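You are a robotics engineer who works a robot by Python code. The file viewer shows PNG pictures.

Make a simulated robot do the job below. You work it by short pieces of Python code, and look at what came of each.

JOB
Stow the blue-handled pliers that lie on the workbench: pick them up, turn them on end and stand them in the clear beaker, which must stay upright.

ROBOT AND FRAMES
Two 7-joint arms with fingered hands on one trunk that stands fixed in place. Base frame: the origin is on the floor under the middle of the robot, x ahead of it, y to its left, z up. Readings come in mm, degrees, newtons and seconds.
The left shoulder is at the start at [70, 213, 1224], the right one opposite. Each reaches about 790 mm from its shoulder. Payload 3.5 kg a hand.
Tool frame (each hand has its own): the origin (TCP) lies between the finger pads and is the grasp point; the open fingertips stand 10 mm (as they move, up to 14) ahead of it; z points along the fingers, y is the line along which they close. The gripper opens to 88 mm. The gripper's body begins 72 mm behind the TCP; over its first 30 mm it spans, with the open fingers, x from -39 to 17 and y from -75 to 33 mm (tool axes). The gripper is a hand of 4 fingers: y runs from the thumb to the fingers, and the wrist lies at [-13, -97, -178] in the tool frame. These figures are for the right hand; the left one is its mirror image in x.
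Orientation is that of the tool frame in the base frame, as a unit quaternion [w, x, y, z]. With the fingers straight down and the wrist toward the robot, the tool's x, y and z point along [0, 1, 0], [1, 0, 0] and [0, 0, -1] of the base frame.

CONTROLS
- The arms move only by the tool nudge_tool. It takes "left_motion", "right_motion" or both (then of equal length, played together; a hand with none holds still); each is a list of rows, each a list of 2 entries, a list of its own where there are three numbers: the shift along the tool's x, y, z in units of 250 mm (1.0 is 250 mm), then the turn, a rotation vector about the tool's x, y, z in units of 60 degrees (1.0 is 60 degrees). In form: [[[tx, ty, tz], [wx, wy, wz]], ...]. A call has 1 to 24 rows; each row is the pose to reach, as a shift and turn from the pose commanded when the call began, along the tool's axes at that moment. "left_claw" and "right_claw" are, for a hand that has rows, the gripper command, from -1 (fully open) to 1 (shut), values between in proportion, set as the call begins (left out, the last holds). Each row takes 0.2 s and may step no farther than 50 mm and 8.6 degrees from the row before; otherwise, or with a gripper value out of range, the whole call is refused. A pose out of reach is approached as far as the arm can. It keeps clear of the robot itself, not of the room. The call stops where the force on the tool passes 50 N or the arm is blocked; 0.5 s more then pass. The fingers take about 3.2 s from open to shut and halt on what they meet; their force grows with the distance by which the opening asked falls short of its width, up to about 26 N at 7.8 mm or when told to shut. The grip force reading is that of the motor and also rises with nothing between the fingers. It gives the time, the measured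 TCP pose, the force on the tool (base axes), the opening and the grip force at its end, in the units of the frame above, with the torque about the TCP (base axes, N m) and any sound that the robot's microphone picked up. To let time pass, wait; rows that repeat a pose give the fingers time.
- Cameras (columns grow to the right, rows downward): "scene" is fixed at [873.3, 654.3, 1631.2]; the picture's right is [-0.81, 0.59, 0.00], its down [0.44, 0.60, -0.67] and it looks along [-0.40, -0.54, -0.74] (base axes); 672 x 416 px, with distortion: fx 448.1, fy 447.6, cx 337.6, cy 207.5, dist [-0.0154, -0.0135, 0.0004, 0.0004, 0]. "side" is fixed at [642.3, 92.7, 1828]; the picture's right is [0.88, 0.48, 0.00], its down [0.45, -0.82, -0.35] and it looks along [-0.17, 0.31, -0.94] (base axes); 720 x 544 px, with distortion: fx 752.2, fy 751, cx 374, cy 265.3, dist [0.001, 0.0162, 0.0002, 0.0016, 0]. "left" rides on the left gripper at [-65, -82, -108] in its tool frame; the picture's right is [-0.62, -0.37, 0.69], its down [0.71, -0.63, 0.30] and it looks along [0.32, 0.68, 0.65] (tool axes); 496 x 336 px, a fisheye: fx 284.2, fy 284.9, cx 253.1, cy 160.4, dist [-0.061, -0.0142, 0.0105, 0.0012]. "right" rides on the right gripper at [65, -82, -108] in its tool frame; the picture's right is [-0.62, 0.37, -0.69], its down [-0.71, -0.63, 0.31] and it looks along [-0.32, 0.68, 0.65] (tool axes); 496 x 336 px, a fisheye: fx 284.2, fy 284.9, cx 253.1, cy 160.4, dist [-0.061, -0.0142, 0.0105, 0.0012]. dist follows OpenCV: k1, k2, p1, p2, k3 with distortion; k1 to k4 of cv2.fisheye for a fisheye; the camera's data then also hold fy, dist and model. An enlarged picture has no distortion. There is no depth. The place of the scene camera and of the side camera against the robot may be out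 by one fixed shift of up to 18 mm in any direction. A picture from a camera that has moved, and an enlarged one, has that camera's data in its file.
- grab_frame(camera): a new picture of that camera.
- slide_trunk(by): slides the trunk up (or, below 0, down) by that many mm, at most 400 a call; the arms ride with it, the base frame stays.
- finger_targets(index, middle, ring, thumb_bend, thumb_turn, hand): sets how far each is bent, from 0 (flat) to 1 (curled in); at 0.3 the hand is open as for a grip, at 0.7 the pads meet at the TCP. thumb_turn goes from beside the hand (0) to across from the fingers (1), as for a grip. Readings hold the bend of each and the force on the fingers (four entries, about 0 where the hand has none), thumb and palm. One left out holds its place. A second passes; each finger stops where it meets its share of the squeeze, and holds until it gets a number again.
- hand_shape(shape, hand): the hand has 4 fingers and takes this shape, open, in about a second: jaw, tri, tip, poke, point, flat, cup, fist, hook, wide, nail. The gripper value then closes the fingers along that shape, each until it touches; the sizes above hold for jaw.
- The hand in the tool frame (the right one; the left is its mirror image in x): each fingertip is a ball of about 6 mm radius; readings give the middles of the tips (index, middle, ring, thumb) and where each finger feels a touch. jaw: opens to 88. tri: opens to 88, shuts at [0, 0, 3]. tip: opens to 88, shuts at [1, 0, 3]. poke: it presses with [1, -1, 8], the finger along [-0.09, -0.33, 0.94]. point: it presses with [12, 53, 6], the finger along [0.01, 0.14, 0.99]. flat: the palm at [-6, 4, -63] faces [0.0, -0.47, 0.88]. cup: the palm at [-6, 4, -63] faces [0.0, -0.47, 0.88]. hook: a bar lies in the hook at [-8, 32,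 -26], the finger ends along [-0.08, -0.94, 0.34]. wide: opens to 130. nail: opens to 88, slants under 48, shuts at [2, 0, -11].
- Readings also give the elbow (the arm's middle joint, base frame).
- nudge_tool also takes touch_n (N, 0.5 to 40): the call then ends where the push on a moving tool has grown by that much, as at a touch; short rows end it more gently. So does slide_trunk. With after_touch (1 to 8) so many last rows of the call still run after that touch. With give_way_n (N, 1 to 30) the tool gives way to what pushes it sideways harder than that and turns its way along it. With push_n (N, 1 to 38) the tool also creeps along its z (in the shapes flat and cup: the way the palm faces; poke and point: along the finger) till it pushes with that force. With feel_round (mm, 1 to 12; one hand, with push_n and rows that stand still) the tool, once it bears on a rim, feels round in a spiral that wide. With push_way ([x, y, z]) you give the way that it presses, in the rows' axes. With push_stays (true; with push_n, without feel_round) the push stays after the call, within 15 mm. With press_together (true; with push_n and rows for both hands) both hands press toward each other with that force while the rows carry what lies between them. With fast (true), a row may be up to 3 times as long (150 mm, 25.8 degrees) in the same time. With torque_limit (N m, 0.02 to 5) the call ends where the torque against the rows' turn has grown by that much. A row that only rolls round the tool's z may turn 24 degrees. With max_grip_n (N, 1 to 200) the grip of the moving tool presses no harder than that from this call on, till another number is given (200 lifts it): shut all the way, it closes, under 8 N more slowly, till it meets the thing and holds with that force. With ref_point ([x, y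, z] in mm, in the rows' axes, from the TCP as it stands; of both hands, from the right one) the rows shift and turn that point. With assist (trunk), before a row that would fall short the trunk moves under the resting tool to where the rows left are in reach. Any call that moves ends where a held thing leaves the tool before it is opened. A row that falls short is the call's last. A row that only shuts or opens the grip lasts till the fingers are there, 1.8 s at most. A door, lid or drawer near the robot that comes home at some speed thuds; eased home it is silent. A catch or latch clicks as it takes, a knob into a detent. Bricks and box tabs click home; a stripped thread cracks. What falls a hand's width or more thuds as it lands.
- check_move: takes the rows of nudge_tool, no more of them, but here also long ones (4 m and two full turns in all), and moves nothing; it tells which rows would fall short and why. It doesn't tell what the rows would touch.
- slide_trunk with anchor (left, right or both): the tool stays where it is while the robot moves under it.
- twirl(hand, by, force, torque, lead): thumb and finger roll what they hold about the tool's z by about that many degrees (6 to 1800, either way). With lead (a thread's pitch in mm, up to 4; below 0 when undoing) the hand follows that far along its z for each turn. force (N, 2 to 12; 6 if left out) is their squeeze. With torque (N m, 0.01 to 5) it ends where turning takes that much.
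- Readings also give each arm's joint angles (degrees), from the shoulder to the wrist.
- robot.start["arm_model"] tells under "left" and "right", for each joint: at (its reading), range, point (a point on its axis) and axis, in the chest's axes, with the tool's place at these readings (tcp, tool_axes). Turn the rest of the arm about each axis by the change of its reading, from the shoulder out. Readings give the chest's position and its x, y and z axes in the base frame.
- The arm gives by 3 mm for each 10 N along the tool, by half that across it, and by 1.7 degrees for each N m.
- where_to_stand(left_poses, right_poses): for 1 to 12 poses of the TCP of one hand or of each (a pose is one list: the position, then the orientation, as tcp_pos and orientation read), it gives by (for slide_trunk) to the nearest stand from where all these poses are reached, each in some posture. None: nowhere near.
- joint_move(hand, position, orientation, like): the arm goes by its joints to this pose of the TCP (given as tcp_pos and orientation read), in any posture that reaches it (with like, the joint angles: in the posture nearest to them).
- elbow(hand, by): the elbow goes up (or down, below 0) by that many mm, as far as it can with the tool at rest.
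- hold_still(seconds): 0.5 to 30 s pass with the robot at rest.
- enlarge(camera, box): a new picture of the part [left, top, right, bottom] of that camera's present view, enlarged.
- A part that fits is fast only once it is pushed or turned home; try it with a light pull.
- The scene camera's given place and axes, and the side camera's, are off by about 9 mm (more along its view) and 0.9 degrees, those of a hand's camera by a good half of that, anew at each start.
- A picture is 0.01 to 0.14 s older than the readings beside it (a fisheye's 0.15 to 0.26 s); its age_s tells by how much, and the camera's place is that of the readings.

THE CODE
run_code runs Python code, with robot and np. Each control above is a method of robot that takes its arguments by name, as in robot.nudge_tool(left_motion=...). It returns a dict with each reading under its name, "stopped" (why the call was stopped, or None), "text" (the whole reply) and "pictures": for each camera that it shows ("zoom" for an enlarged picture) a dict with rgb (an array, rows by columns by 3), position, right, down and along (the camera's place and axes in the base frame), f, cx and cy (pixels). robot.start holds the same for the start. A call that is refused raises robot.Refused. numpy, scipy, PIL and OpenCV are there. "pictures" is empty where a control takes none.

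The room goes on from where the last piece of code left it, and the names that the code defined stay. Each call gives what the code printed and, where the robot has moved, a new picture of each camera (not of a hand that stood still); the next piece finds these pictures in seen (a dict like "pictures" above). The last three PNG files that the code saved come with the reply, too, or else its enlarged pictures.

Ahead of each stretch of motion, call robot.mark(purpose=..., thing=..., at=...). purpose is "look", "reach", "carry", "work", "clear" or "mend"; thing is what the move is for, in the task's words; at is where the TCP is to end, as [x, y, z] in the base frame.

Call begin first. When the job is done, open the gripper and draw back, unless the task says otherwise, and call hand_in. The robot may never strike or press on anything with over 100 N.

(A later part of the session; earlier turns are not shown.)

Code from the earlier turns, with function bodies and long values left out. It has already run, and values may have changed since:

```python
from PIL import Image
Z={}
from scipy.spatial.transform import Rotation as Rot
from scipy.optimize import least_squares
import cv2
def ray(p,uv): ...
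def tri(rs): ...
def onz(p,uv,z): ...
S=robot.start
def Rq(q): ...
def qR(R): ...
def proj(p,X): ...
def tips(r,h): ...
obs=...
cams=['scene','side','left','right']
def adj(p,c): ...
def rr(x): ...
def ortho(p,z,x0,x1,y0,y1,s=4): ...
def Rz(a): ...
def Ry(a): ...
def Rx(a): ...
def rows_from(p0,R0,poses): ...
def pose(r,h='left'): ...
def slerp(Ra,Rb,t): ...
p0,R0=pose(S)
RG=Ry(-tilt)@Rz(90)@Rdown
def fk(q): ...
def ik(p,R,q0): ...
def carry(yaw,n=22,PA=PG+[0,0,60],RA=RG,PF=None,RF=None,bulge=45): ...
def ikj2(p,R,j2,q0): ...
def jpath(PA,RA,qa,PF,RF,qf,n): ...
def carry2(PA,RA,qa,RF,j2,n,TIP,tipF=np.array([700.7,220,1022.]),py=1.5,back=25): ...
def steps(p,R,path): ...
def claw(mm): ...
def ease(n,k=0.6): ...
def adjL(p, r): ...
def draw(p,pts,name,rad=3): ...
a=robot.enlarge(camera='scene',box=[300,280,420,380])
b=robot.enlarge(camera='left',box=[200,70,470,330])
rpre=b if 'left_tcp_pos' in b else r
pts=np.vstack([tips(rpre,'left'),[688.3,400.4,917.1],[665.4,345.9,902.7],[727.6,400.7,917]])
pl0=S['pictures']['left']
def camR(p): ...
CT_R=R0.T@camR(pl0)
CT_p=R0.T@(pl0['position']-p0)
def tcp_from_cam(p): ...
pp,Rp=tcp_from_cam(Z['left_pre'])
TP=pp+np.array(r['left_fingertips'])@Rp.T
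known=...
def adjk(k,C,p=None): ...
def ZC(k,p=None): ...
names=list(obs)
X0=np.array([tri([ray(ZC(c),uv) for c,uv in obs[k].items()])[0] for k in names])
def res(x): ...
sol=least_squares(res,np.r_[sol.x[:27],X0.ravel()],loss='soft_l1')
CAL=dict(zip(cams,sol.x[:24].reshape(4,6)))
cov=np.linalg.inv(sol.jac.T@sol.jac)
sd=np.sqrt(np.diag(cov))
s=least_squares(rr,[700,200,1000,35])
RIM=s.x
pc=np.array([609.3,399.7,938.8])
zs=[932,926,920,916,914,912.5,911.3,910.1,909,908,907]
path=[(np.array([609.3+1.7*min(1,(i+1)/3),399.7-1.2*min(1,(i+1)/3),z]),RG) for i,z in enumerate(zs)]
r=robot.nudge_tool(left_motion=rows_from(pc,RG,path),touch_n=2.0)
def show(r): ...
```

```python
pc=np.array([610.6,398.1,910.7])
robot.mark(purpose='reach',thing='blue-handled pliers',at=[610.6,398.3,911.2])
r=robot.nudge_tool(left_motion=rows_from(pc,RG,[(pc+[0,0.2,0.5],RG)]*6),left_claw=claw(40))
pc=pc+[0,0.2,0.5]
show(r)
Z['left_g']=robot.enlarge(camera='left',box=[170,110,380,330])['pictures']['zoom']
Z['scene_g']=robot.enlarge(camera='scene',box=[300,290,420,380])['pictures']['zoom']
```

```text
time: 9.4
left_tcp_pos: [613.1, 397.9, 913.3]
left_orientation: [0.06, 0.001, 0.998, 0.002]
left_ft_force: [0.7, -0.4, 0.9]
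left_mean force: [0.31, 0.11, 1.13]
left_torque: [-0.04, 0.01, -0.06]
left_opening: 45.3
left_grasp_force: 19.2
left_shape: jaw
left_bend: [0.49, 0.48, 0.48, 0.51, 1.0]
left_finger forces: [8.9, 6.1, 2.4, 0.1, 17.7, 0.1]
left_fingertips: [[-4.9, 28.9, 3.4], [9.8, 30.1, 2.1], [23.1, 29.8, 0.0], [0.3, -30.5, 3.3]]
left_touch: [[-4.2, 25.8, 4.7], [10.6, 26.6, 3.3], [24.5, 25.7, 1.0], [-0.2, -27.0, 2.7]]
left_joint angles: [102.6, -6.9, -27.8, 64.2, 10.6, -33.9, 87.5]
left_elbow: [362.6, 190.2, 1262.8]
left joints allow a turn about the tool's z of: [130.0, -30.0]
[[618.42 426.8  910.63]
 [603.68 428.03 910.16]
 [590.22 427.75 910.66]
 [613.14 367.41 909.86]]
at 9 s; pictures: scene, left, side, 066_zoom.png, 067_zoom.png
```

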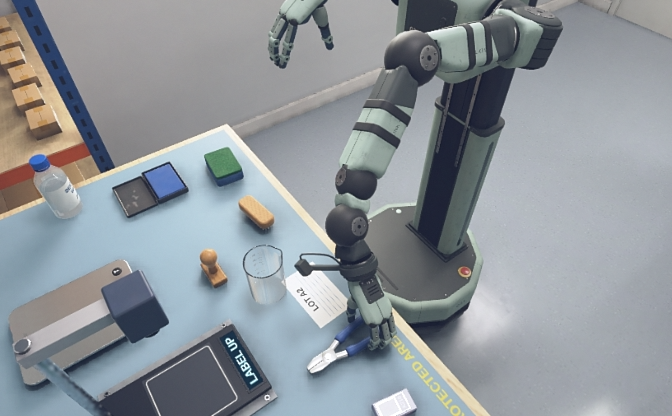

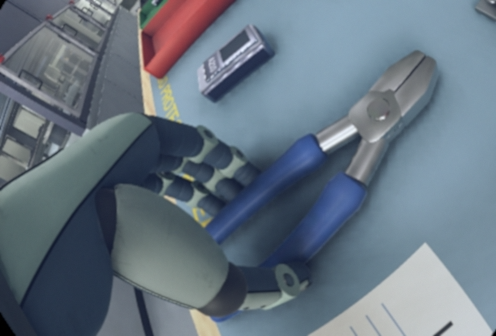

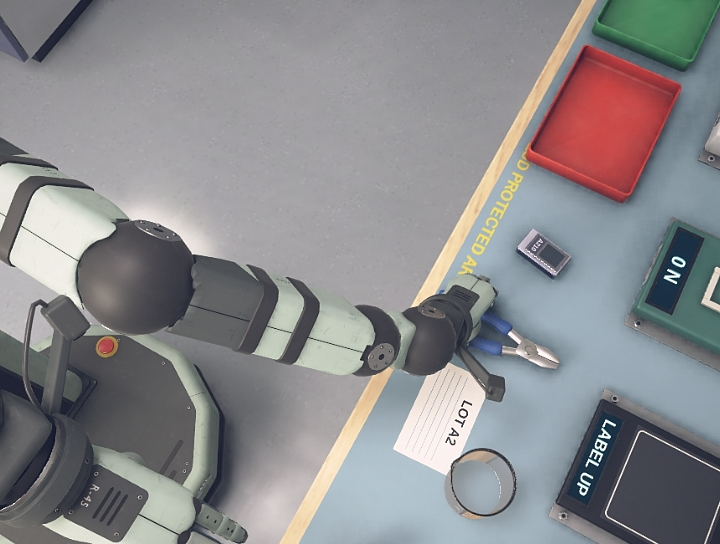

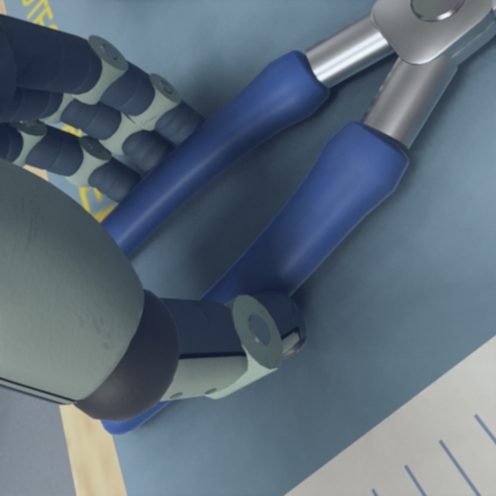

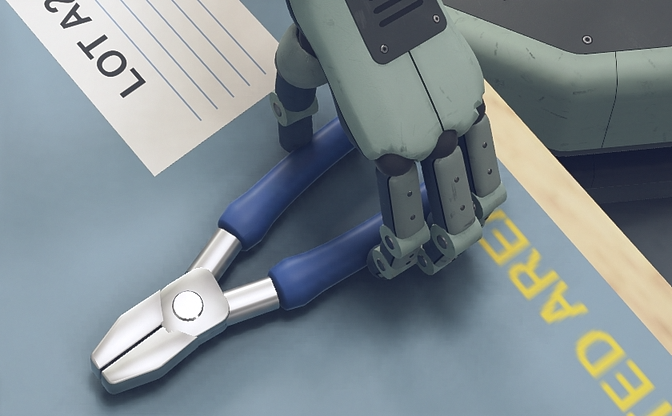

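```python
print(tcp_from_cam(Z['left_g'])[0])
PIV0=onz(ZC('scene_g'),(188,304),914.5);print('pivot',PIV0)
robot.mark(purpose='carry',thing='blue-handled pliers',at=[695,214,1021])
dz=[0,1,4,10,18,28,38,45]
r=robot.nudge_tool(left_motion=rows_from(pc,RG,[(pc+[0,0,d],RG) for d in dz]),left_claw=claw(33))
pc=pc+[0,0,45]
show(r)
Z['left_l']=robot.enlarge(camera='left',box=[170,30,470,330])['pictures']['zoom']
Z['scene_l']=robot.enlarge(camera='scene',box=[290,275,420,375])['pictures']['zoom']
Z['side_l']=robot.enlarge(camera='side',box=[450,280,600,390])['pictures']['zoom']
print(tcp_from_cam(Z['left_l'])[0])
```

```text
[611.88 398.66 912.15]
pivot [688.11 399.5  914.5 ]
time: 11.5
left_tcp_pos: [611.6, 399.3, 954.5]
left_orientation: [0.059, 0.001, 0.998, 0.002]
left_ft_force: [0.4, 0.2, -2.7]
left_torque: [-0.02, 0.02, 0.01]
left_opening: 40.2
left_grasp_force: 23.9
left_shape: jaw
left_bend: [0.49, 0.48, 0.49, 0.55, 1.0]
left_finger forces: [11.5, 8.1, 3.9, 0.1, 23.9, 0.0]
left_fingertips: [[-4.9, 28.9, 3.4], [9.2, 30.4, 3.4], [23.1, 29.8, 0.0], [-0.4, -29.9, 3.8]]
left_touch: [[-4.3, 26.3, 4.2], [8.8, 26.6, 4.2], [22.8, 25.8, 1.3], [0.3, -26.7, 2.8]]
left_joint angles: [109.0, -7.8, -28.1, 68.3, 10.0, -35.5, 85.2]
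left_elbow: [357.6, 184.2, 1295.8]
left joints allow a turn about the tool's z of: [130.0, -40.0]
[[616.92 428.2  951.82]
 [602.92 429.73 950.16]
 [588.71 429.15 951.9 ]
 [612.39 369.41 950.65]]
[611.23 400.21 955.72]
at 12 s; pictures: scene, left, side, 070_zoom.png, 071_zoom.png, 072_zoom.png
```

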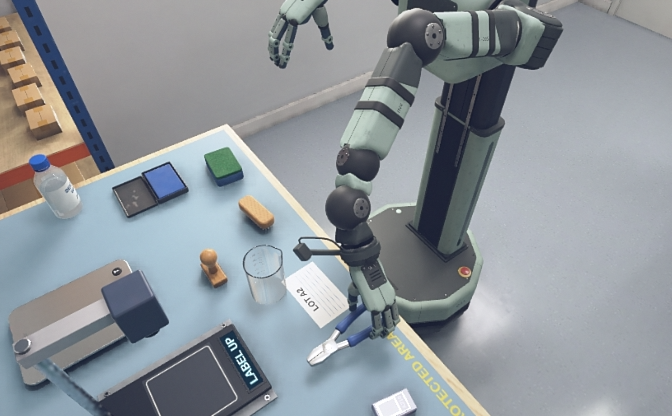

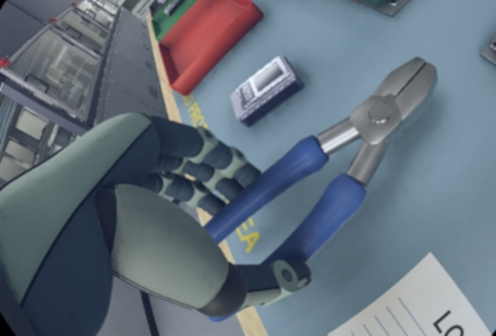

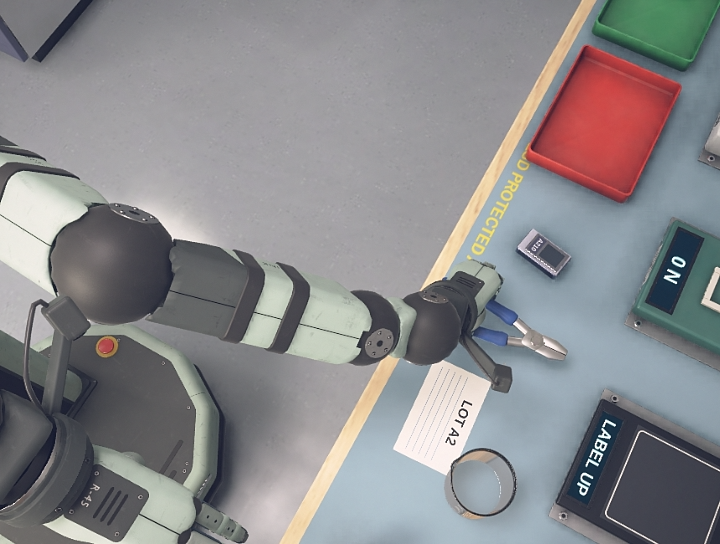

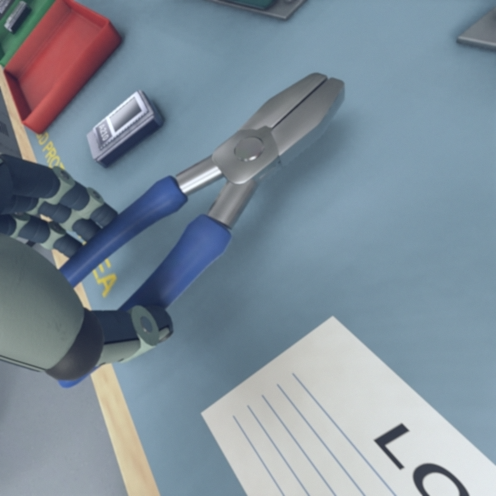

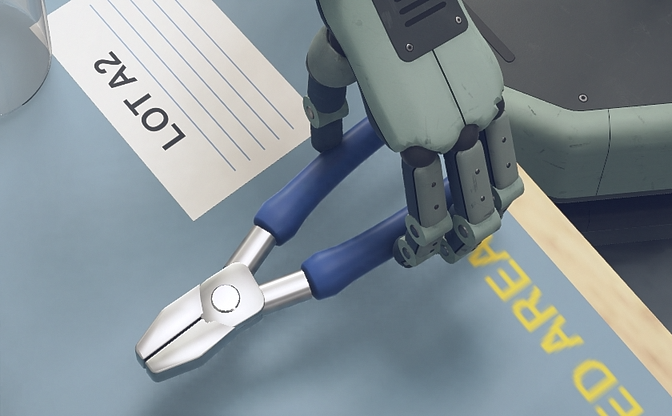

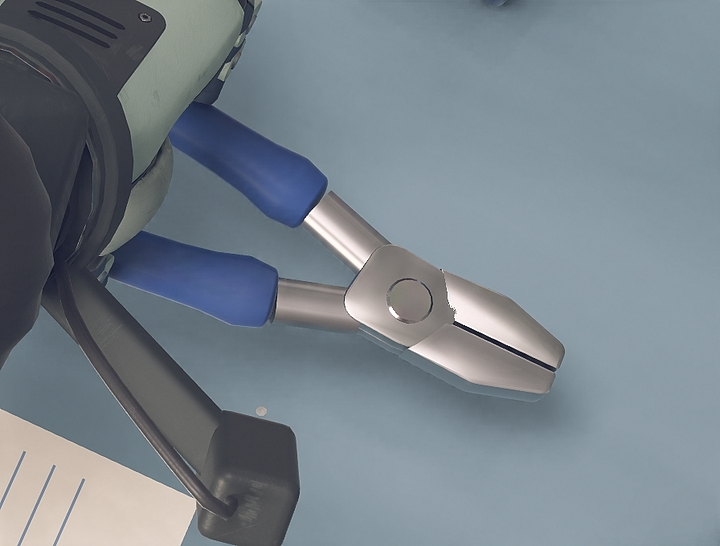

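```python
piv,e1=tri([ray(ZC('scene_l'),(225.5,298)),ray(ZC('side_l'),(410,299)),ray(ZC('left_l'),(248,149))])
tp,e2=tri([ray(ZC('scene_l'),(143,361)),ray(ZC('side_l'),(556,370)),ray(ZC('left_l'),(328,78))])
print(piv,e1,tp,e2)
pc=np.array([611.3,399.5,955.3])
grip=np.array([612,399.2,950.0])
tipc=tp+[1.2,0,-6.8]
ax=tipc-grip;ax/=np.linalg.norm(ax);print(ax,(tp-piv)/np.linalg.norm(tp-piv))
TIP=RG.T@(tipc-pc);AX=RG.T@ax;print(TIP,AX)
def align(a,b):
    v=np.cross(a,b);return Rot.from_rotvec(v/np.linalg.norm(v)*np.arctan2(np.linalg.norm(v),a@b)).as_matrix()
qa=np.array(r['left_joint angles'])
cands={}
for yaw,j2,py in[(-135,0,1.5),(-140,0,1.5),(-140,-5,1.5),(-145,-5,1.5),(-145,0,1.5),(-140,0,1.3),(-145,0,1.3)]:
    RF=Rz(yaw)@Ry(90)@RG;RF=align(RF@AX,np.array([0,0,-1.]))@RF
    path=carry2(pc,RG,ik(pc,RG,qa)[0],RF,j2,24,TIP,tipF=np.array([RIM[0],RIM[1],1020.]),py=py,back=25)
    c=robot.check_move(left_motion=rows_from(pc,RG,path));PF=path[-1][0]
    c2=robot.check_move(left_motion=rows_from(pc,RG,path[1:8:2]+path[8:]+[(PF-[0,0,60],RF),(PF-[0,0,118],RF),(PF-[0,0,118]-RF[:,2]*70,RF)]))
    cands[(yaw,j2,py)]=path
    print(yaw,j2,py,steps(pc,RG,path),c['text'].split('\n')[0][:120],'|',c2['text'].split('\n')[0][:120])
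for p,R in cands[(-140,0,1.5)]:
    t=p+R@TIP;print(p.round(),t.round(),round(np.linalg.norm(t[:2]-RIM[:2])),(p+R@[-65,-82,-108]).round(),(R.T@[0,0,-1]))
```

```text
[687.59 401.83 953.68] [0.4, 0.5, 0.9] [727.24 403.53 950.9 ] [0.8, 0.5, 1.3]
[ 1.    0.04 -0.05] [ 1.    0.04 -0.07]
[-114.91    4.03   25.39] [-0.98  0.04  0.17]
-135 0 1.5 (np.float64(23.9), np.float64(6.9)) every row is in reach | every row is in reach
-140 0 1.5 (np.float64(23.7), np.float64(7.2)) every row is in reach | every row is in reach
-140 -5 1.5 (np.float64(23.5), np.float64(7.1)) every row is in reach | every row is in reach
-145 -5 1.5 (np.float64(23.2), np.float64(7.6)) every row is in reach | every row is in reach
-145 0 1.5 (np.float64(23.3), np.float64(7.7)) every row is in reach | every row is in reach
-140 0 1.3 (np.float64(22.2), np.float64(7.2)) every row is in reach | every row is in reach
-145 0 1.3 (np.float64(21.8), np.float64(7.7)) every row is in reach | every row is in reach
[608. 412. 965.] [724. 402. 950.] 185 [ 652.  325. 1079.] [0.09 0.   1.  ]
[606. 423. 974.] [720. 399. 956.] 182 [ 642.  330. 1086.] [0.07 0.   1.  ]
[606. 433. 982.] [715. 395. 962.] 178 [ 633.  335. 1093.] [0.04 0.   1.  ]
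[607. 441. 991.] [711. 391. 967.] 173 [ 625.  339. 1099.] [ 0.02 -0.01  1.  ]
[611. 448. 999.] [707. 386. 972.] 168 [ 617.  341. 1105.] [-0.01 -0.02  1.  ]
[ 615.  452. 1007.] [704. 380. 977.] 162 [ 611.  343. 1110.] [-0.04 -0.03  1.  ]
[ 621.  455. 1015.] [701. 374. 982.] 156 [ 605.  343. 1114.] [-0.07 -0.05  1.  ]
[ 629.  456. 1024.] [698. 368. 986.] 150 [ 599.  343. 1118.] [-0.11 -0.07  0.99]
[ 636.  454. 1032.] [695. 361. 990.] 143 [ 595.  341. 1122.] [-0.15 -0.09  0.99]
[ 645.  451. 1041.] [693. 354. 994.] 136 [ 591.  338. 1125.] [-0.2  -0.11  0.97]
[ 653.  445. 1050.] [691. 346. 998.] 128 [ 587.  334. 1127.] [-0.25 -0.13  0.96]
[ 662.  437. 1059.] [ 690.  338. 1001.] 120 [ 584.  329. 1129.] [-0.3  -0.15  0.94]
[ 670.  426. 1069.] [ 689.  330. 1004.] 112 [ 581.  323. 1131.] [-0.37 -0.16  0.92]
[ 678.  414. 1078.] [ 688.  321. 1007.] 104 [ 578.  315. 1132.] [-0.43 -0.17  0.89]
[ 685.  400. 1088.] [ 688.  312. 1009.] 95 [ 576.  307. 1132.] [-0.5  -0.18  0.85]
[ 692.  384. 1097.] [ 688.  303. 1012.] 85 [ 573.  298. 1131.] [-0.57 -0.18  0.8 ]
[ 697.  366. 1105.] [ 689.  293. 1014.] 76 [ 570.  288. 1130.] [-0.64 -0.18  0.75]
[ 700.  347. 1113.] [ 690.  283. 1015.] 66 [ 568.  278. 1128.] [-0.71 -0.16  0.69]
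[ 703.  327. 1121.] [ 691.  273. 1017.] 56 [ 565.  267. 1125.] [-0.77 -0.14  0.62]
[ 704.  306. 1127.] [ 693.  263. 1018.] 45 [ 563.  255. 1121.] [-0.83 -0.12  0.54]
[ 704.  284. 1132.] [ 695.  252. 1019.] 34 [ 560.  242. 1117.] [-0.88 -0.09  0.46]
[ 703.  261. 1135.] [ 697.  241. 1019.] 23 [ 558.  230. 1111.] [-0.93 -0.05  0.37]
[ 700.  238. 1137.] [ 699.  230. 1020.] 12 [ 555.  217. 1103.] [-0.96 -0.01  0.27]
[ 697.  215. 1138.] [ 701.  218. 1020.] 0 [ 553.  203. 1095.] [-0.98  0.04  0.17]
at 12 s; pictures: scene, side
```

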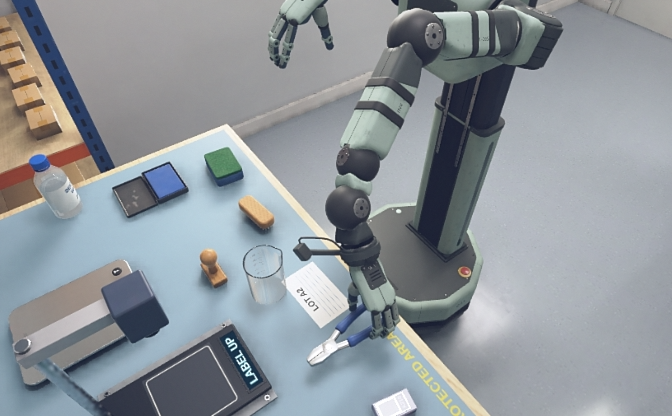

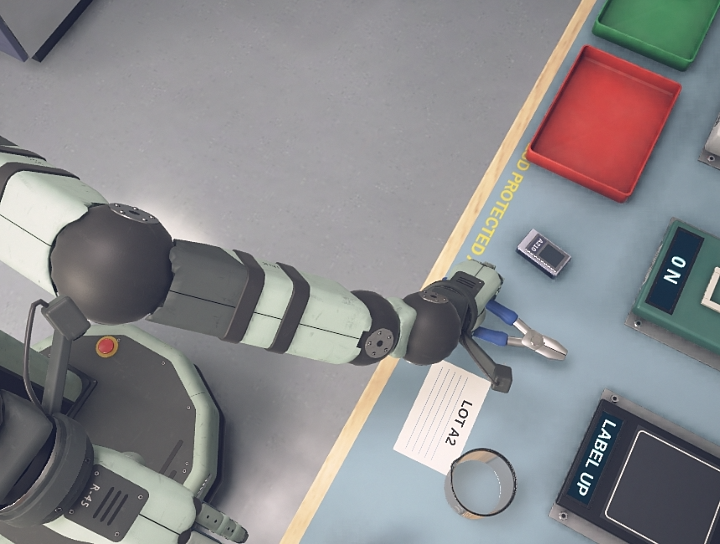

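```python
RF=Rz(-140)@Ry(90)@RG;RF=align(RF@AX,np.array([0,0,-1.]))@RF
fine=carry2(pc,RG,ik(pc,RG,qa)[0],RF,-2,440,TIP,tipF=np.array([RIM[0],RIM[1],1018.]),py=1.35,back=22)
w=np.array([.35,.7]+[1]*20+[.7,.35]);idx=np.round(np.cumsum(w)/w.sum()*440).astype(int)-1
path=[fine[i] for i in idx]
rows=rows_from(pc,RG,path)
c=robot.check_move(left_motion=rows);print(steps(pc,RG,path),c['text'])
if c['text'].startswith('every'):
    robot.mark(purpose='carry',thing='blue-handled pliers',at=(path[-1][0]-[0,0,115]).round().tolist())
    r=robot.nudge_tool(left_motion=rows);pc,Rc=path[-1];show(r);print(pc,qR(Rc))
    Z['left_o']=robot.enlarge(camera='left',box=[190,0,496,306])['pictures']['zoom']
    Z['scene_o']=robot.enlarge(camera='scene',box=[190,165,340,315])['pictures']['zoom']
    Z['side_o']=robot.enlarge(camera='side',box=[420,430,570,544])['pictures']['zoom']
    print(tcp_from_cam(Z['left_o'])[0])
```

```text
(np.float64(24.3), np.float64(7.7)) every row is in reach
left fingertips at the last pose, as now bent (base frame): [[717.0, 192.0, 1130.0], [719.0, 192.0, 1143.0], [719.0, 192.0, 1158.0], [679.0, 238.0, 1136.0]]
time: 17.9
left_tcp_pos: [697.2, 211.8, 1136.2]
left_orientation: [-0.232, 0.724, 0.247, 0.601]
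left_ft_force: [-0.3, 1.1, -2.2]
left_torque: [0.02, -0.03, 0.0]
left_opening: 40.3
left_grasp_force: 24.6
left_shape: jaw
left_bend: [0.49, 0.48, 0.49, 0.55, 1.0]
left_finger forces: [12.0, 8.0, 3.4, 0.1, 23.7, 0.1]
left_fingertips: [[-4.9, 28.9, 3.4], [9.2, 30.4, 3.4], [23.1, 29.8, 0.0], [-0.4, -29.9, 3.8]]
left_touch: [[-5.3, 26.0, 3.6], [8.8, 26.8, 4.8], [22.1, 26.0, 1.9], [-0.1, -26.5, 3.1]]
left_joint angles: [133.3, -10.3, 0.7, 97.1, 13.0, 43.3, -68.8]
left_elbow: [303.6, 158.7, 1400.5]
left joints allow a turn about the tool's z of: [0.0, -240.0]
[[ 717.4   191.3  1129.67]
 [ 720.55  191.26 1143.49]
 [ 719.76  190.66 1157.78]
 [ 680.98  237.21 1136.33]]
[ 696.9   214.53 1135.63] [-0.2331148602601268, 0.7234062367510167, 0.2501950375838622, 0.5997860632959415]
[ 697.64  211.44 1136.78]
at 18 s; pictures: scene, left, side, 091_zoom.png, 092_zoom.png, 093_zoom.png
```

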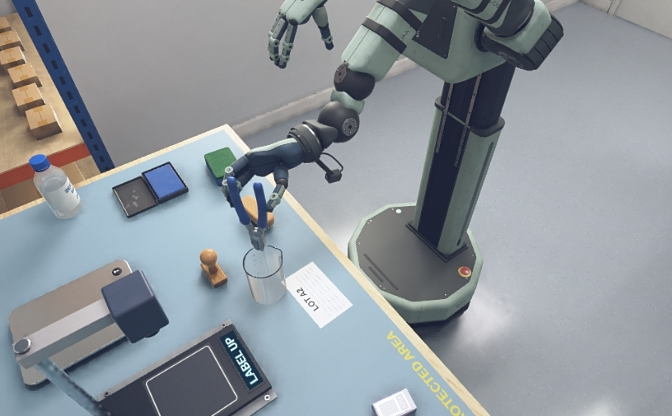

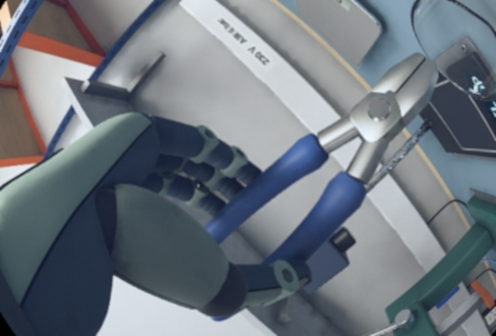

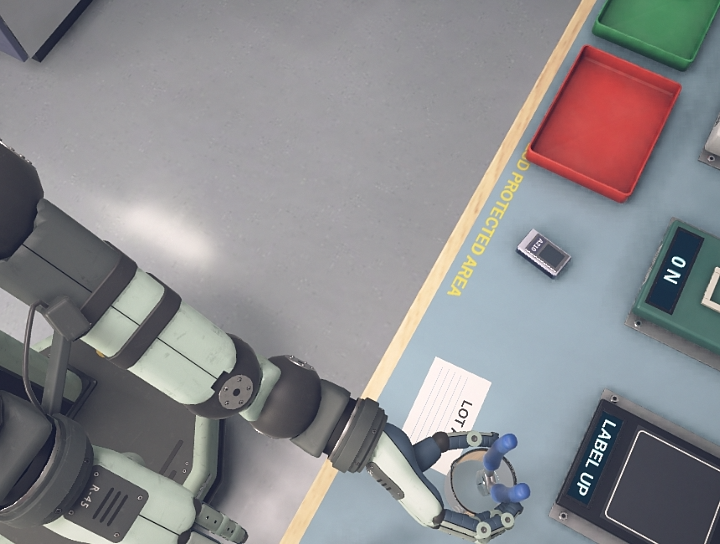

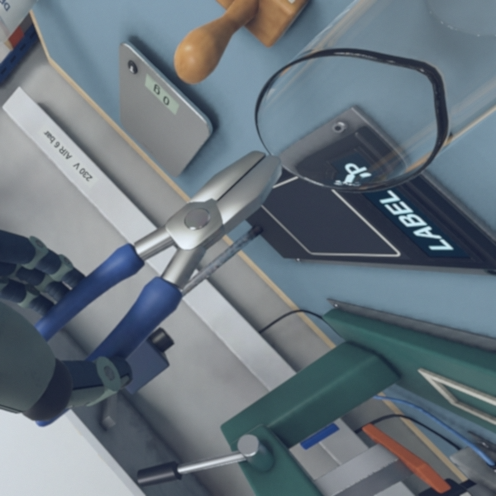

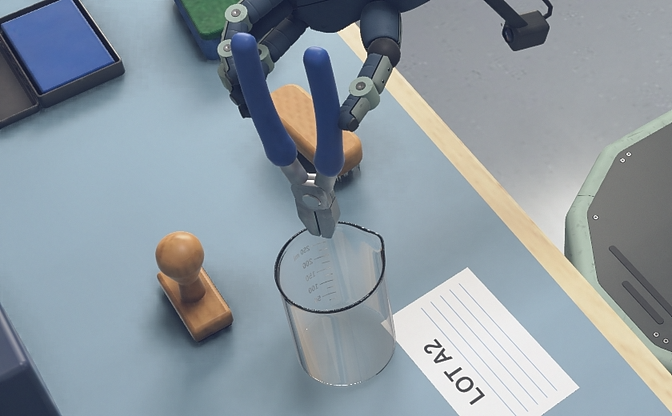

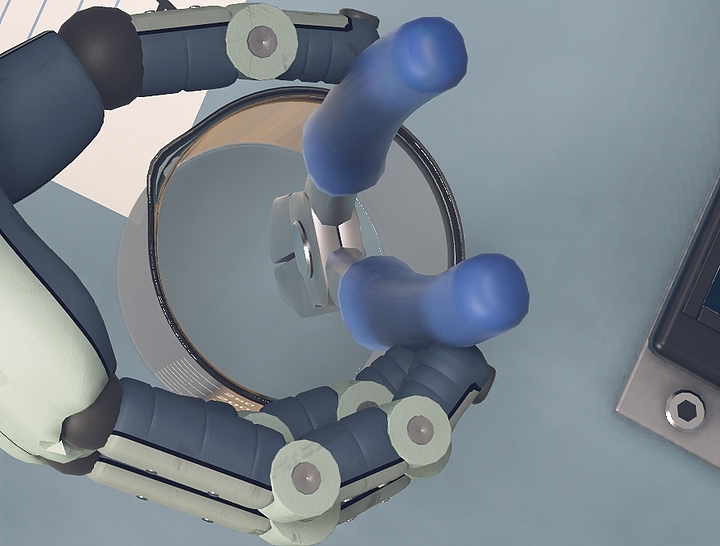

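```python
e1=tri([ray(ZC('side_o'),(433,51)),ray(ZC('scene_o'),(316,58))]);e2=tri([ray(ZC('side_o'),(493,289)),ray(ZC('scene_o'),(244,44))])
t1=tri([ray(ZC('side_o'),(273,263)),ray(ZC('left_o'),(265,155))]);pv=tri([ray(ZC('side_o'),(302,248)),ray(ZC('left_o'),(197,218))])
c1=tri([ray(ZC('side_o'),(344,155)),ray(ZC('scene_o'),(329,162))]);c2=tri([ray(ZC('side_o'),(380,300)),ray(ZC('scene_o'),(281,152))])
print(e1,e2,t1,pv,c1,c2,sep='\n')
print('mid end',(e1[0]+e2[0])/2,'mid collar',(c1[0]+c2[0])/2,'rim',RIM)
th=np.linspace(0,2*np.pi,36);ring=np.stack([RIM[0]+RIM[3]*np.cos(th),RIM[1]+RIM[3]*np.sin(th),0*th+RIM[2]],1)
draw(ZC('left_o'),ring,'a.png',2);print(Rc)
```

```text
(array([ 690.55,  233.14, 1190.44]), [0.3, 0.3])
(array([ 716.43,  201.73, 1190.38]), [0.2, 0.2])
(array([ 694.01,  208.83, 1021.5 ]), [0.1, 0.1])
(array([ 695.07,  209.64, 1059.89]), [0.2, 0.2])
(array([ 691.44,  224.51, 1098.25]), [0.1, 0.1])
(array([ 710.08,  202.54, 1099.2 ]), [0.6, 0.6])
mid end [ 703.49  217.43 1190.41] mid collar [ 700.76  213.52 1098.73] rim [700.72 218.16 995.34  34.94]
[[ 0.16  0.64  0.75]
 [ 0.08 -0.77  0.64]
 [ 0.98 -0.04 -0.17]]
at 18 s; pictures: a.png
```

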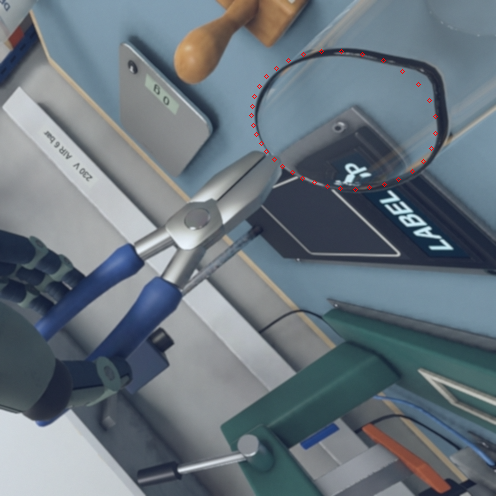

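```python
tip_now=np.array([699.0,213.0,1020.3]);end_now=(e1[0]+e2[0])/2
up=end_now-tip_now;up/=np.linalg.norm(up)
wv=e2[0]-e1[0];wv[2]=0;wv/=np.linalg.norm(wv);nv=np.array([-wv[1],wv[0],0]);print(nv)
TIP=Rc.T@(tip_now-pc);UP=Rc.T@up
def pose_for(tipz,lean,off):
    u=np.array([0,0,1.])*np.cos(np.radians(lean))+nv*np.sin(np.radians(lean))
    R=align(RF@UP,u)@RF
    return np.array([RIM[0],RIM[1],tipz])+nv*off-R@TIP,R
pE,RE=pose_for(917,7,-2)
tE=pE+RE@TIP
path=[]
for t in ease(9):
    R=slerp(Rc,RE,t);k=min(1,t*3.5)
    path.append((tip_now+(tE-tip_now)*[k,k,t]-R@TIP,R))
rows=rows_from(pc,Rc,path)
c=robot.check_move(left_motion=rows);print(steps(pc,Rc,path),c['text'])
if c['text'].startswith('every'):
    robot.mark(purpose='carry',thing='blue-handled pliers',at=pose_for(904,8.5,-2)[0].round().tolist())
    r=robot.nudge_tool(left_motion=rows);pc,Rc=path[-1];show(r);print(pc,qR(Rc))
    Z['left_i']=robot.enlarge(camera='left',box=[190,0,496,306])['pictures']['zoom']
    Z['scene_i']=robot.enlarge(camera='scene',box=[210,195,320,315])['pictures']['zoom']
    Z['side_i']=robot.enlarge(camera='side',box=[420,430,570,544])['pictures']['zoom']
    print(tcp_from_cam(Z['left_i'])[0])
```

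```text
[0.77 0.64 0.  ]
(np.float64(15.0), np.float64(0.7)) every row is in reach
left fingertips at the last pose, as now bent (base frame): [[724.0, 202.0, 1026.0], [728.0, 203.0, 1039.0], [729.0, 203.0, 1054.0], [687.0, 248.0, 1032.0]]
time: 20.1
left_tcp_pos: [706.1, 223.5, 1032.1]
left_orientation: [-0.226, 0.749, 0.254, 0.569]
left_ft_force: [-0.3, 0.1, -1.8]
left_torque: [0.0, -0.03, -0.01]
left_opening: 40.3
left_grasp_force: 23.5
left_shape: jaw
left_bend: [0.49, 0.48, 0.49, 0.55, 1.0]
left_finger forces: [11.8, 7.9, 3.6, 0.1, 23.7, 0.1]
left_fingertips: [[-4.9, 28.9, 3.4], [9.2, 30.4, 3.4], [23.1, 29.8, 0.0], [-0.4, -29.9, 3.8]]
left_touch: [[-5.2, 26.2, 4.5], [8.5, 27.3, 4.1], [21.9, 26.0, 1.0], [-0.1, -26.6, 2.7]]
left_joint angles: [118.0, -8.5, -1.7, 88.9, 10.9, 46.7, -67.9]
left_elbow: [340.5, 171.3, 1336.2]
left joints allow a turn about the tool's z of: [50.0, -130.0]
[[ 725.93  202.81 1025.08]
 [ 730.04  203.39 1038.64]
 [ 730.26  203.43 1052.96]
 [ 689.75  248.82 1032.24]]
[ 704.9   224.37 1031.97] [-0.22259262462357762, 0.7491650270903217, 0.2573980504871824, 0.5682873650305298]
[ 705.95  222.73 1033.02]
at 20 s; pictures: scene, left, side, 097_zoom.png, 098_zoom.png, 099_zoom.png
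```

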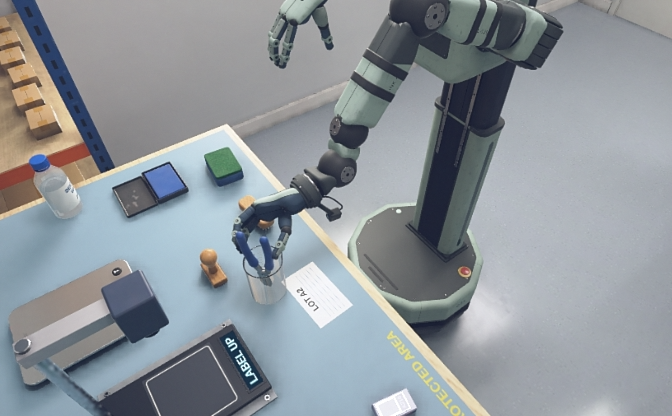

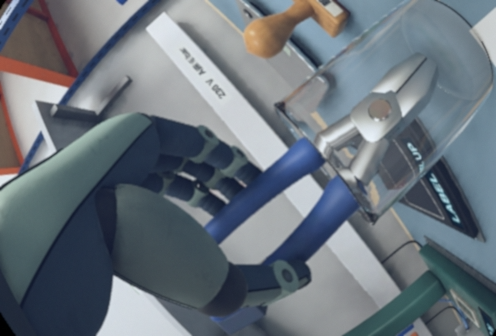

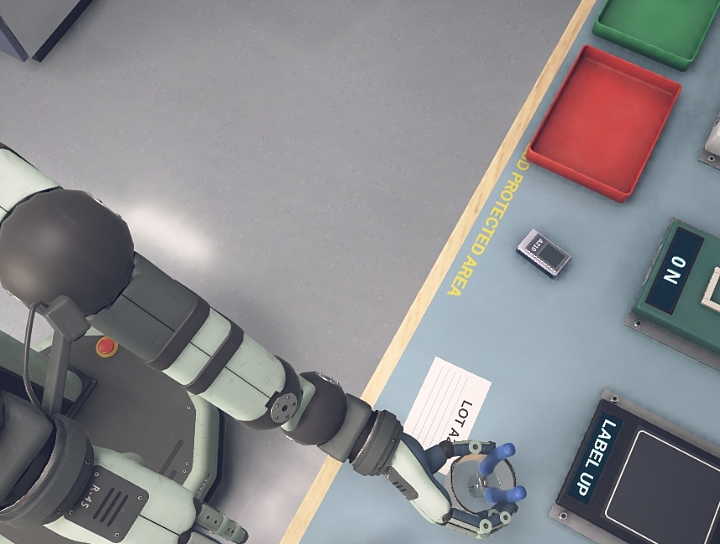

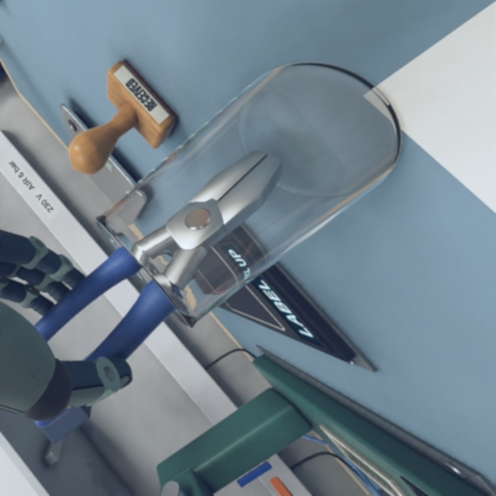

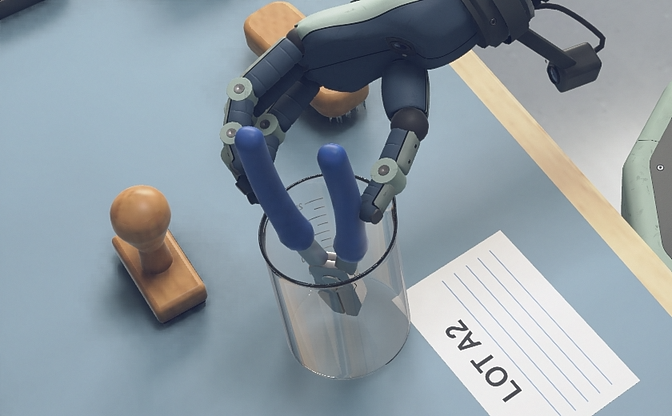

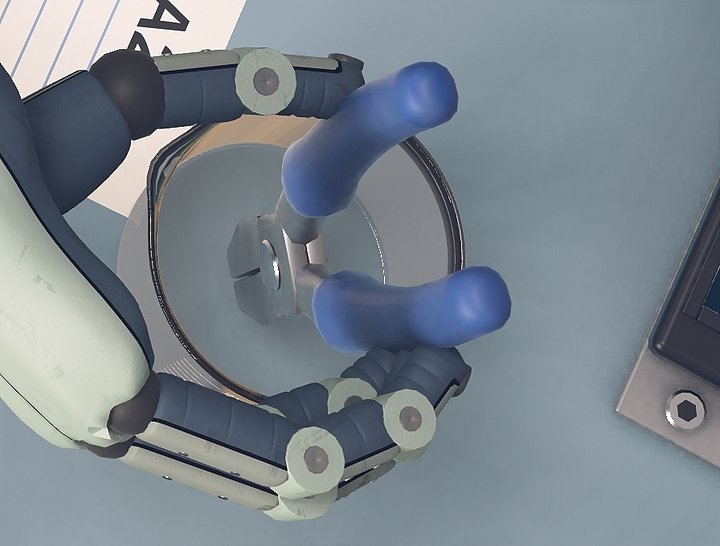

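```python
zs=[914,911,908.5,906.8,905.6,904.6,903.7,902.8,902,901.2,900.4,899.6]
path=[pose_for(z,7+2*min(1,(i+1)/4),-2.3) for i,z in enumerate(zs)]
r=robot.nudge_tool(left_motion=rows_from(pc,Rc,path),touch_n=1.8);show(r)
Z['left_j']=robot.enlarge(camera='left',box=[190,0,496,306])['pictures']['zoom']
Z['scene_j']=robot.enlarge(camera='scene',box=[210,195,320,315])['pictures']['zoom']
Z['side_j']=robot.enlarge(camera='side',box=[420,430,570,544])['pictures']['zoom']
pm,Rm=pose(r);print(tcp_from_cam(Z['left_j'])[0],pm+Rm@TIP)
```

```text
time: 22.3
left_tcp_pos: [707.1, 225.1, 1021.0]
left_orientation: [-0.22, 0.759, 0.258, 0.555]
left_ft_force: [0.5, 1.0, -2.3]
left_torque: [0.0, 0.02, -0.06]
left_opening: 40.3
left_grasp_force: 24.2
left_shape: jaw
left_bend: [0.49, 0.48, 0.49, 0.55, 1.0]
left_finger forces: [11.4, 8.4, 4.1, 0.0, 24.3, 0.0]
left_fingertips: [[-4.9, 28.9, 3.4], [9.2, 30.4, 3.4], [23.1, 29.8, 0.0], [0.2, -31.0, 3.2]]
left_touch: [[-5.5, 25.2, 4.4], [8.9, 27.0, 4.1], [22.8, 25.7, 0.9], [0.6, -27.3, 3.4]]
left_joint angles: [116.7, -8.1, -2.5, 87.5, 8.7, 45.0, -68.1]
left_elbow: [341.5, 171.4, 1330.7]
left joints allow a turn about the tool's z of: [60.0, -130.0]
stopped in row 9 (left hand): the force on the tool changed by as much as was asked; the commanded pose now lies on the row's line, as far along as the tool got
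[[ 726.75  204.24 1013.96]
 [ 731.23  205.17 1027.38]
 [ 731.84  205.57 1041.69]
 [ 689.76  250.98 1021.75]]
[ 707.97  225.06 1021.16] [697.98 215.81 906.38]
at 22 s; pictures: scene, left, side, 102_zoom.png, 103_zoom.png, 104_zoom.png
```

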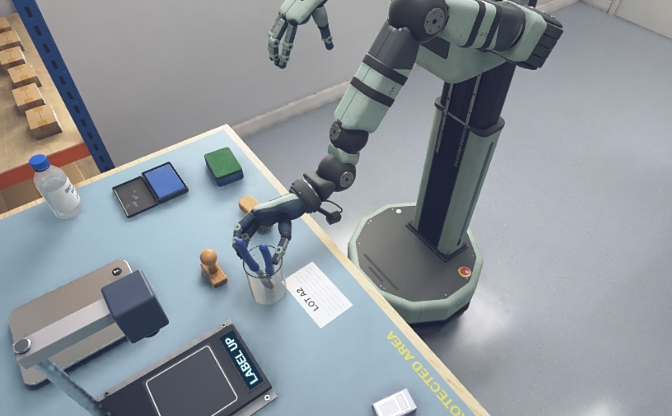

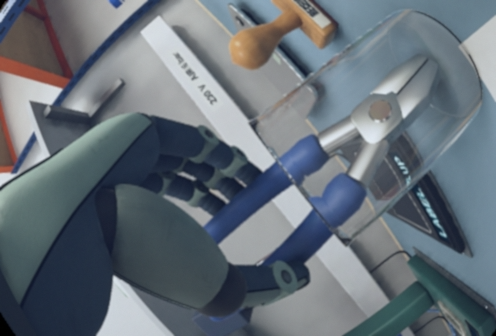

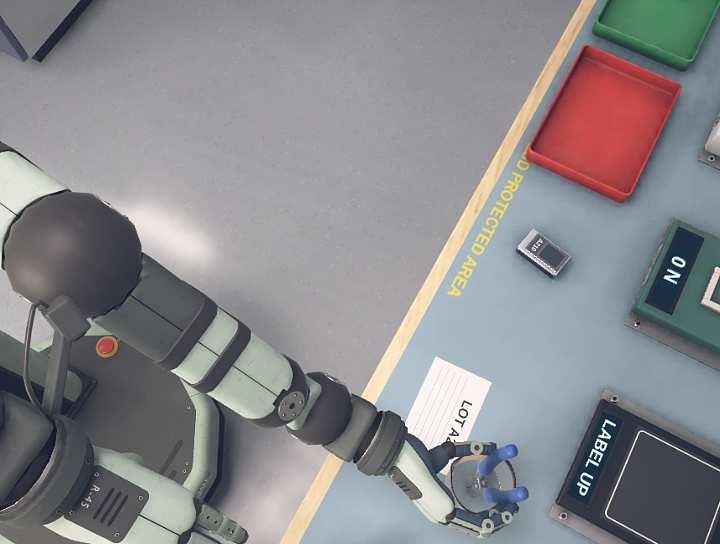

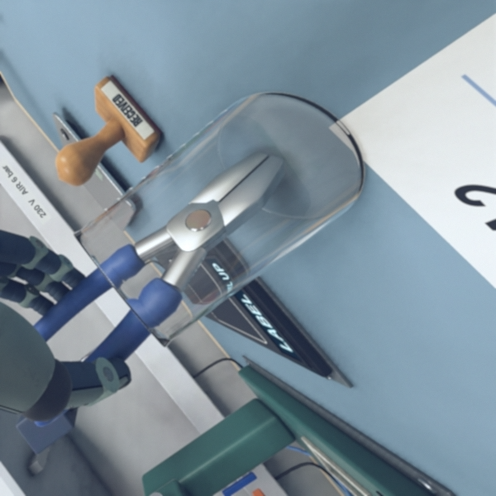

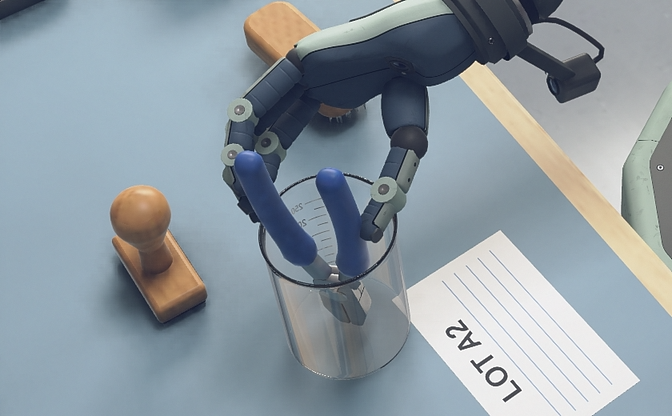

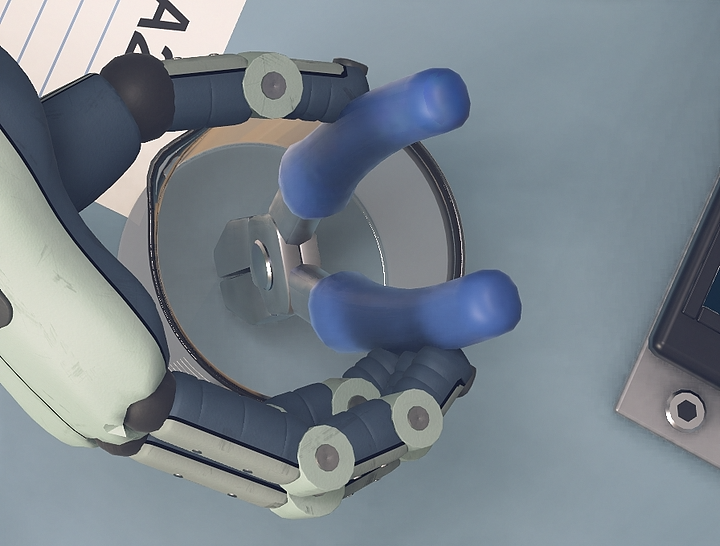

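```python
pc,Rc=pose(r)
robot.mark(purpose='clear',thing='blue-handled pliers',at=(pc-nv*85+[0,0,55]).round().tolist())
r=robot.nudge_tool(left_motion=rows_from(pc,Rc,[(pc-[0,0,1.0],Rc)]*4),left_claw=claw(80));pc=pc-[0,0,1];show(r)
Z['scene_k']=robot.enlarge(camera='scene',box=[210,195,320,315])['pictures']['zoom']
Z['side_k']=robot.enlarge(camera='side',box=[420,430,570,544])['pictures']['zoom']
```

```text
time: 23.6
left_tcp_pos: [706.2, 224.4, 1018.5]
left_orientation: [-0.22, 0.759, 0.258, 0.555]
left_ft_force: [0.2, -0.2, 0.9]
left_mean force: [0.24, -0.01, 0.39]
left_torque: [0.02, 0.0, 0.0]
left_opening: 73.5
left_grasp_force: 0.0
left_shape: jaw
left_bend: [0.36, 0.35, 0.36, 0.38, 0.99]
left_finger forces: [0.0, 0.0, 0.0, 0.0, 0.0, 0.0]
left_fingertips: [[-4.5, 43.3, 3.5], [9.3, 43.8, 3.3], [23.5, 43.4, 0.3], [-0.5, -43.0, 1.5]]
left_joint angles: [116.5, -8.1, -2.5, 87.4, 8.9, 45.2, -68.0]
left_elbow: [340.8, 175.2, 1328.6]
left joints allow a turn about the tool's z of: [60.0, -130.0]
[[ 735.19  192.57 1011.13]
 [ 738.81  194.1  1024.37]
 [ 739.92  194.64 1038.83]
 [ 679.8   258.36 1019.64]]
at 24 s; pictures: scene, left, side, 107_zoom.png, 108_zoom.png
```

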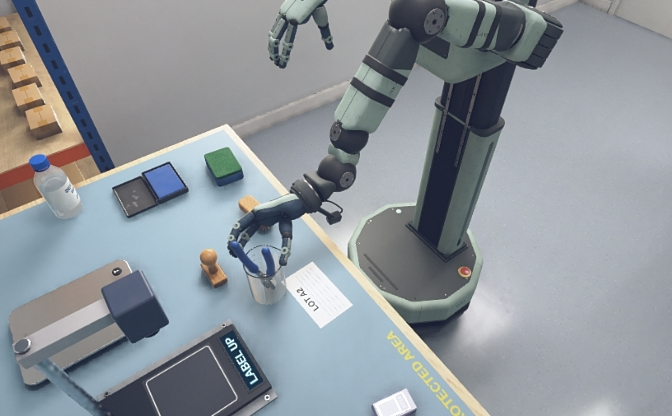

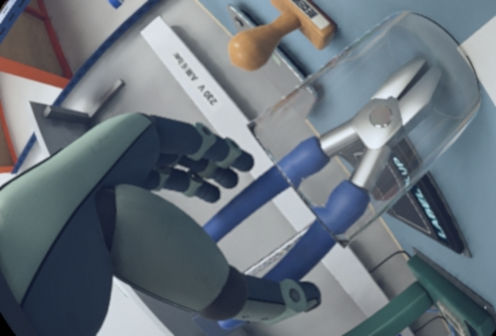

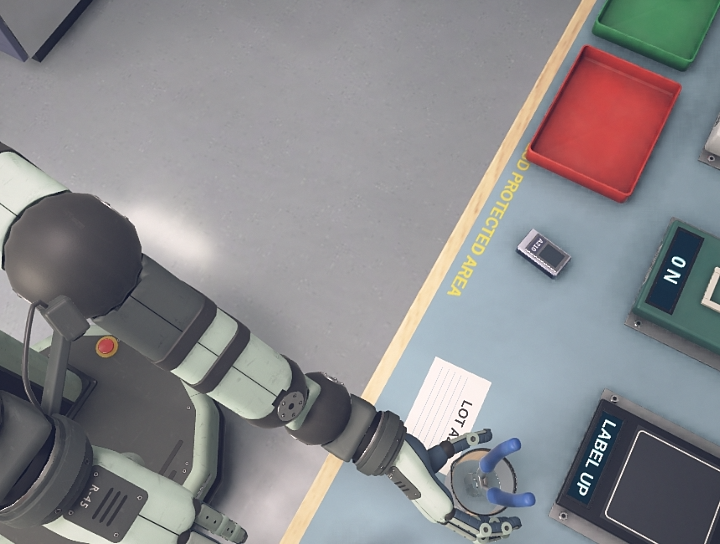

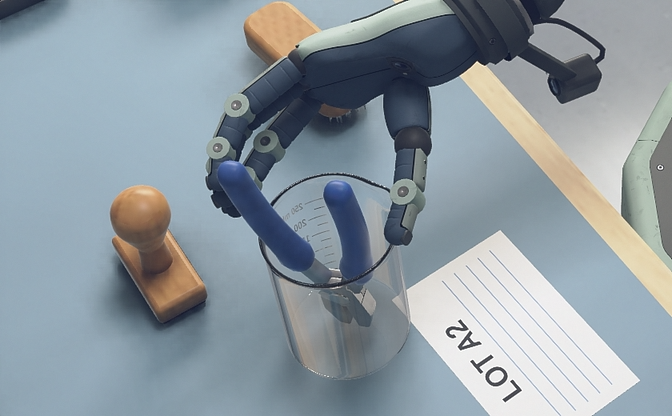

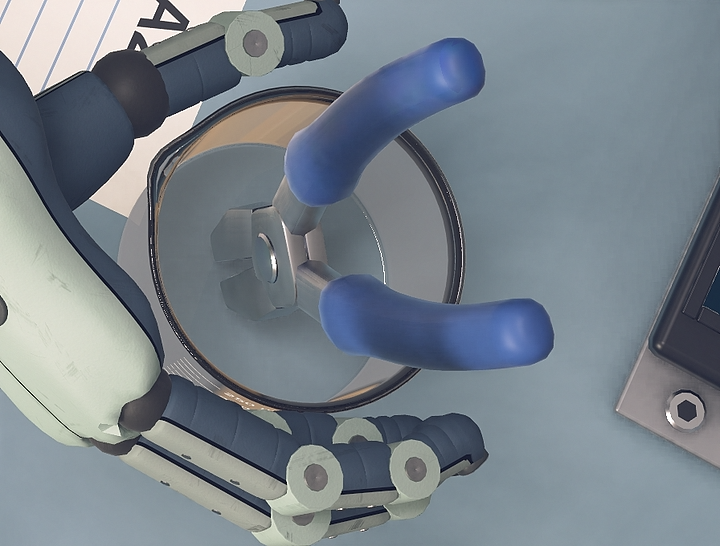

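```python
PEnd=pc+[-95,-35,65];C1=pc-Rc[:,2]*60+[0,0,8]
path=[((1-t)**2*pc+2*t*(1-t)*C1+t*t*PEnd,Rc) for t in ease(7)]
rows=rows_from(pc,Rc,path)
c=robot.check_move(left_motion=rows);print(steps(pc,Rc,path),c['text'])
if c['text'].startswith('every'):
    robot.mark(purpose='clear',thing='blue-handled pliers',at=PEnd.round().tolist())
    r=robot.nudge_tool(left_motion=rows,left_claw=-1);show(r)
    Z['scene_z']=robot.enlarge(camera='scene',box=[210,195,320,315])['pictures']['zoom']
    Z['side_z']=robot.enlarge(camera='side',box=[420,430,570,544])['pictures']['zoom']
```

```text
(np.float64(22.2), np.float64(0.0)) every row is in reach
left fingertips at the last pose, as now bent (base frame): [[642.0, 156.0, 1075.0], [647.0, 158.0, 1088.0], [648.0, 158.0, 1103.0], [585.0, 226.0, 1084.0]]
time: 26.0
left_tcp_pos: [608.8, 190.3, 1081.7]
left_orientation: [-0.22, 0.759, 0.258, 0.555]
left_ft_force: [0.2, -0.1, 0.0]
left_torque: [-0.02, 0.01, -0.01]
left_opening: 82.6
left_grasp_force: 0.0
left_shape: jaw
left_bend: [0.3, 0.3, 0.3, 0.34, 0.97]
left_finger forces: [0.1, 0.0, 0.0, 0.1, 0.0, 0.1]
left_fingertips: [[-4.6, 48.7, 2.5], [9.4, 48.9, 4.8], [22.5, 50.1, -0.3], [-0.9, -50.2, 1.4]]
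left_joint angles: [135.9, -10.2, 10.6, 115.8, 26.9, 52.4, -56.0]
left_elbow: [293.8, 154.9, 1412.2]
left joints allow a turn about the tool's z of: [10.0, -10.0]
[[ 640.47  153.68 1074.26]
 [ 645.78  157.02 1086.99]
 [ 646.09  154.86 1100.93]
 [ 577.65  229.68 1082.83]]
at 26 s; pictures: scene, left, side, 112_zoom.png, 113_zoom.png
```

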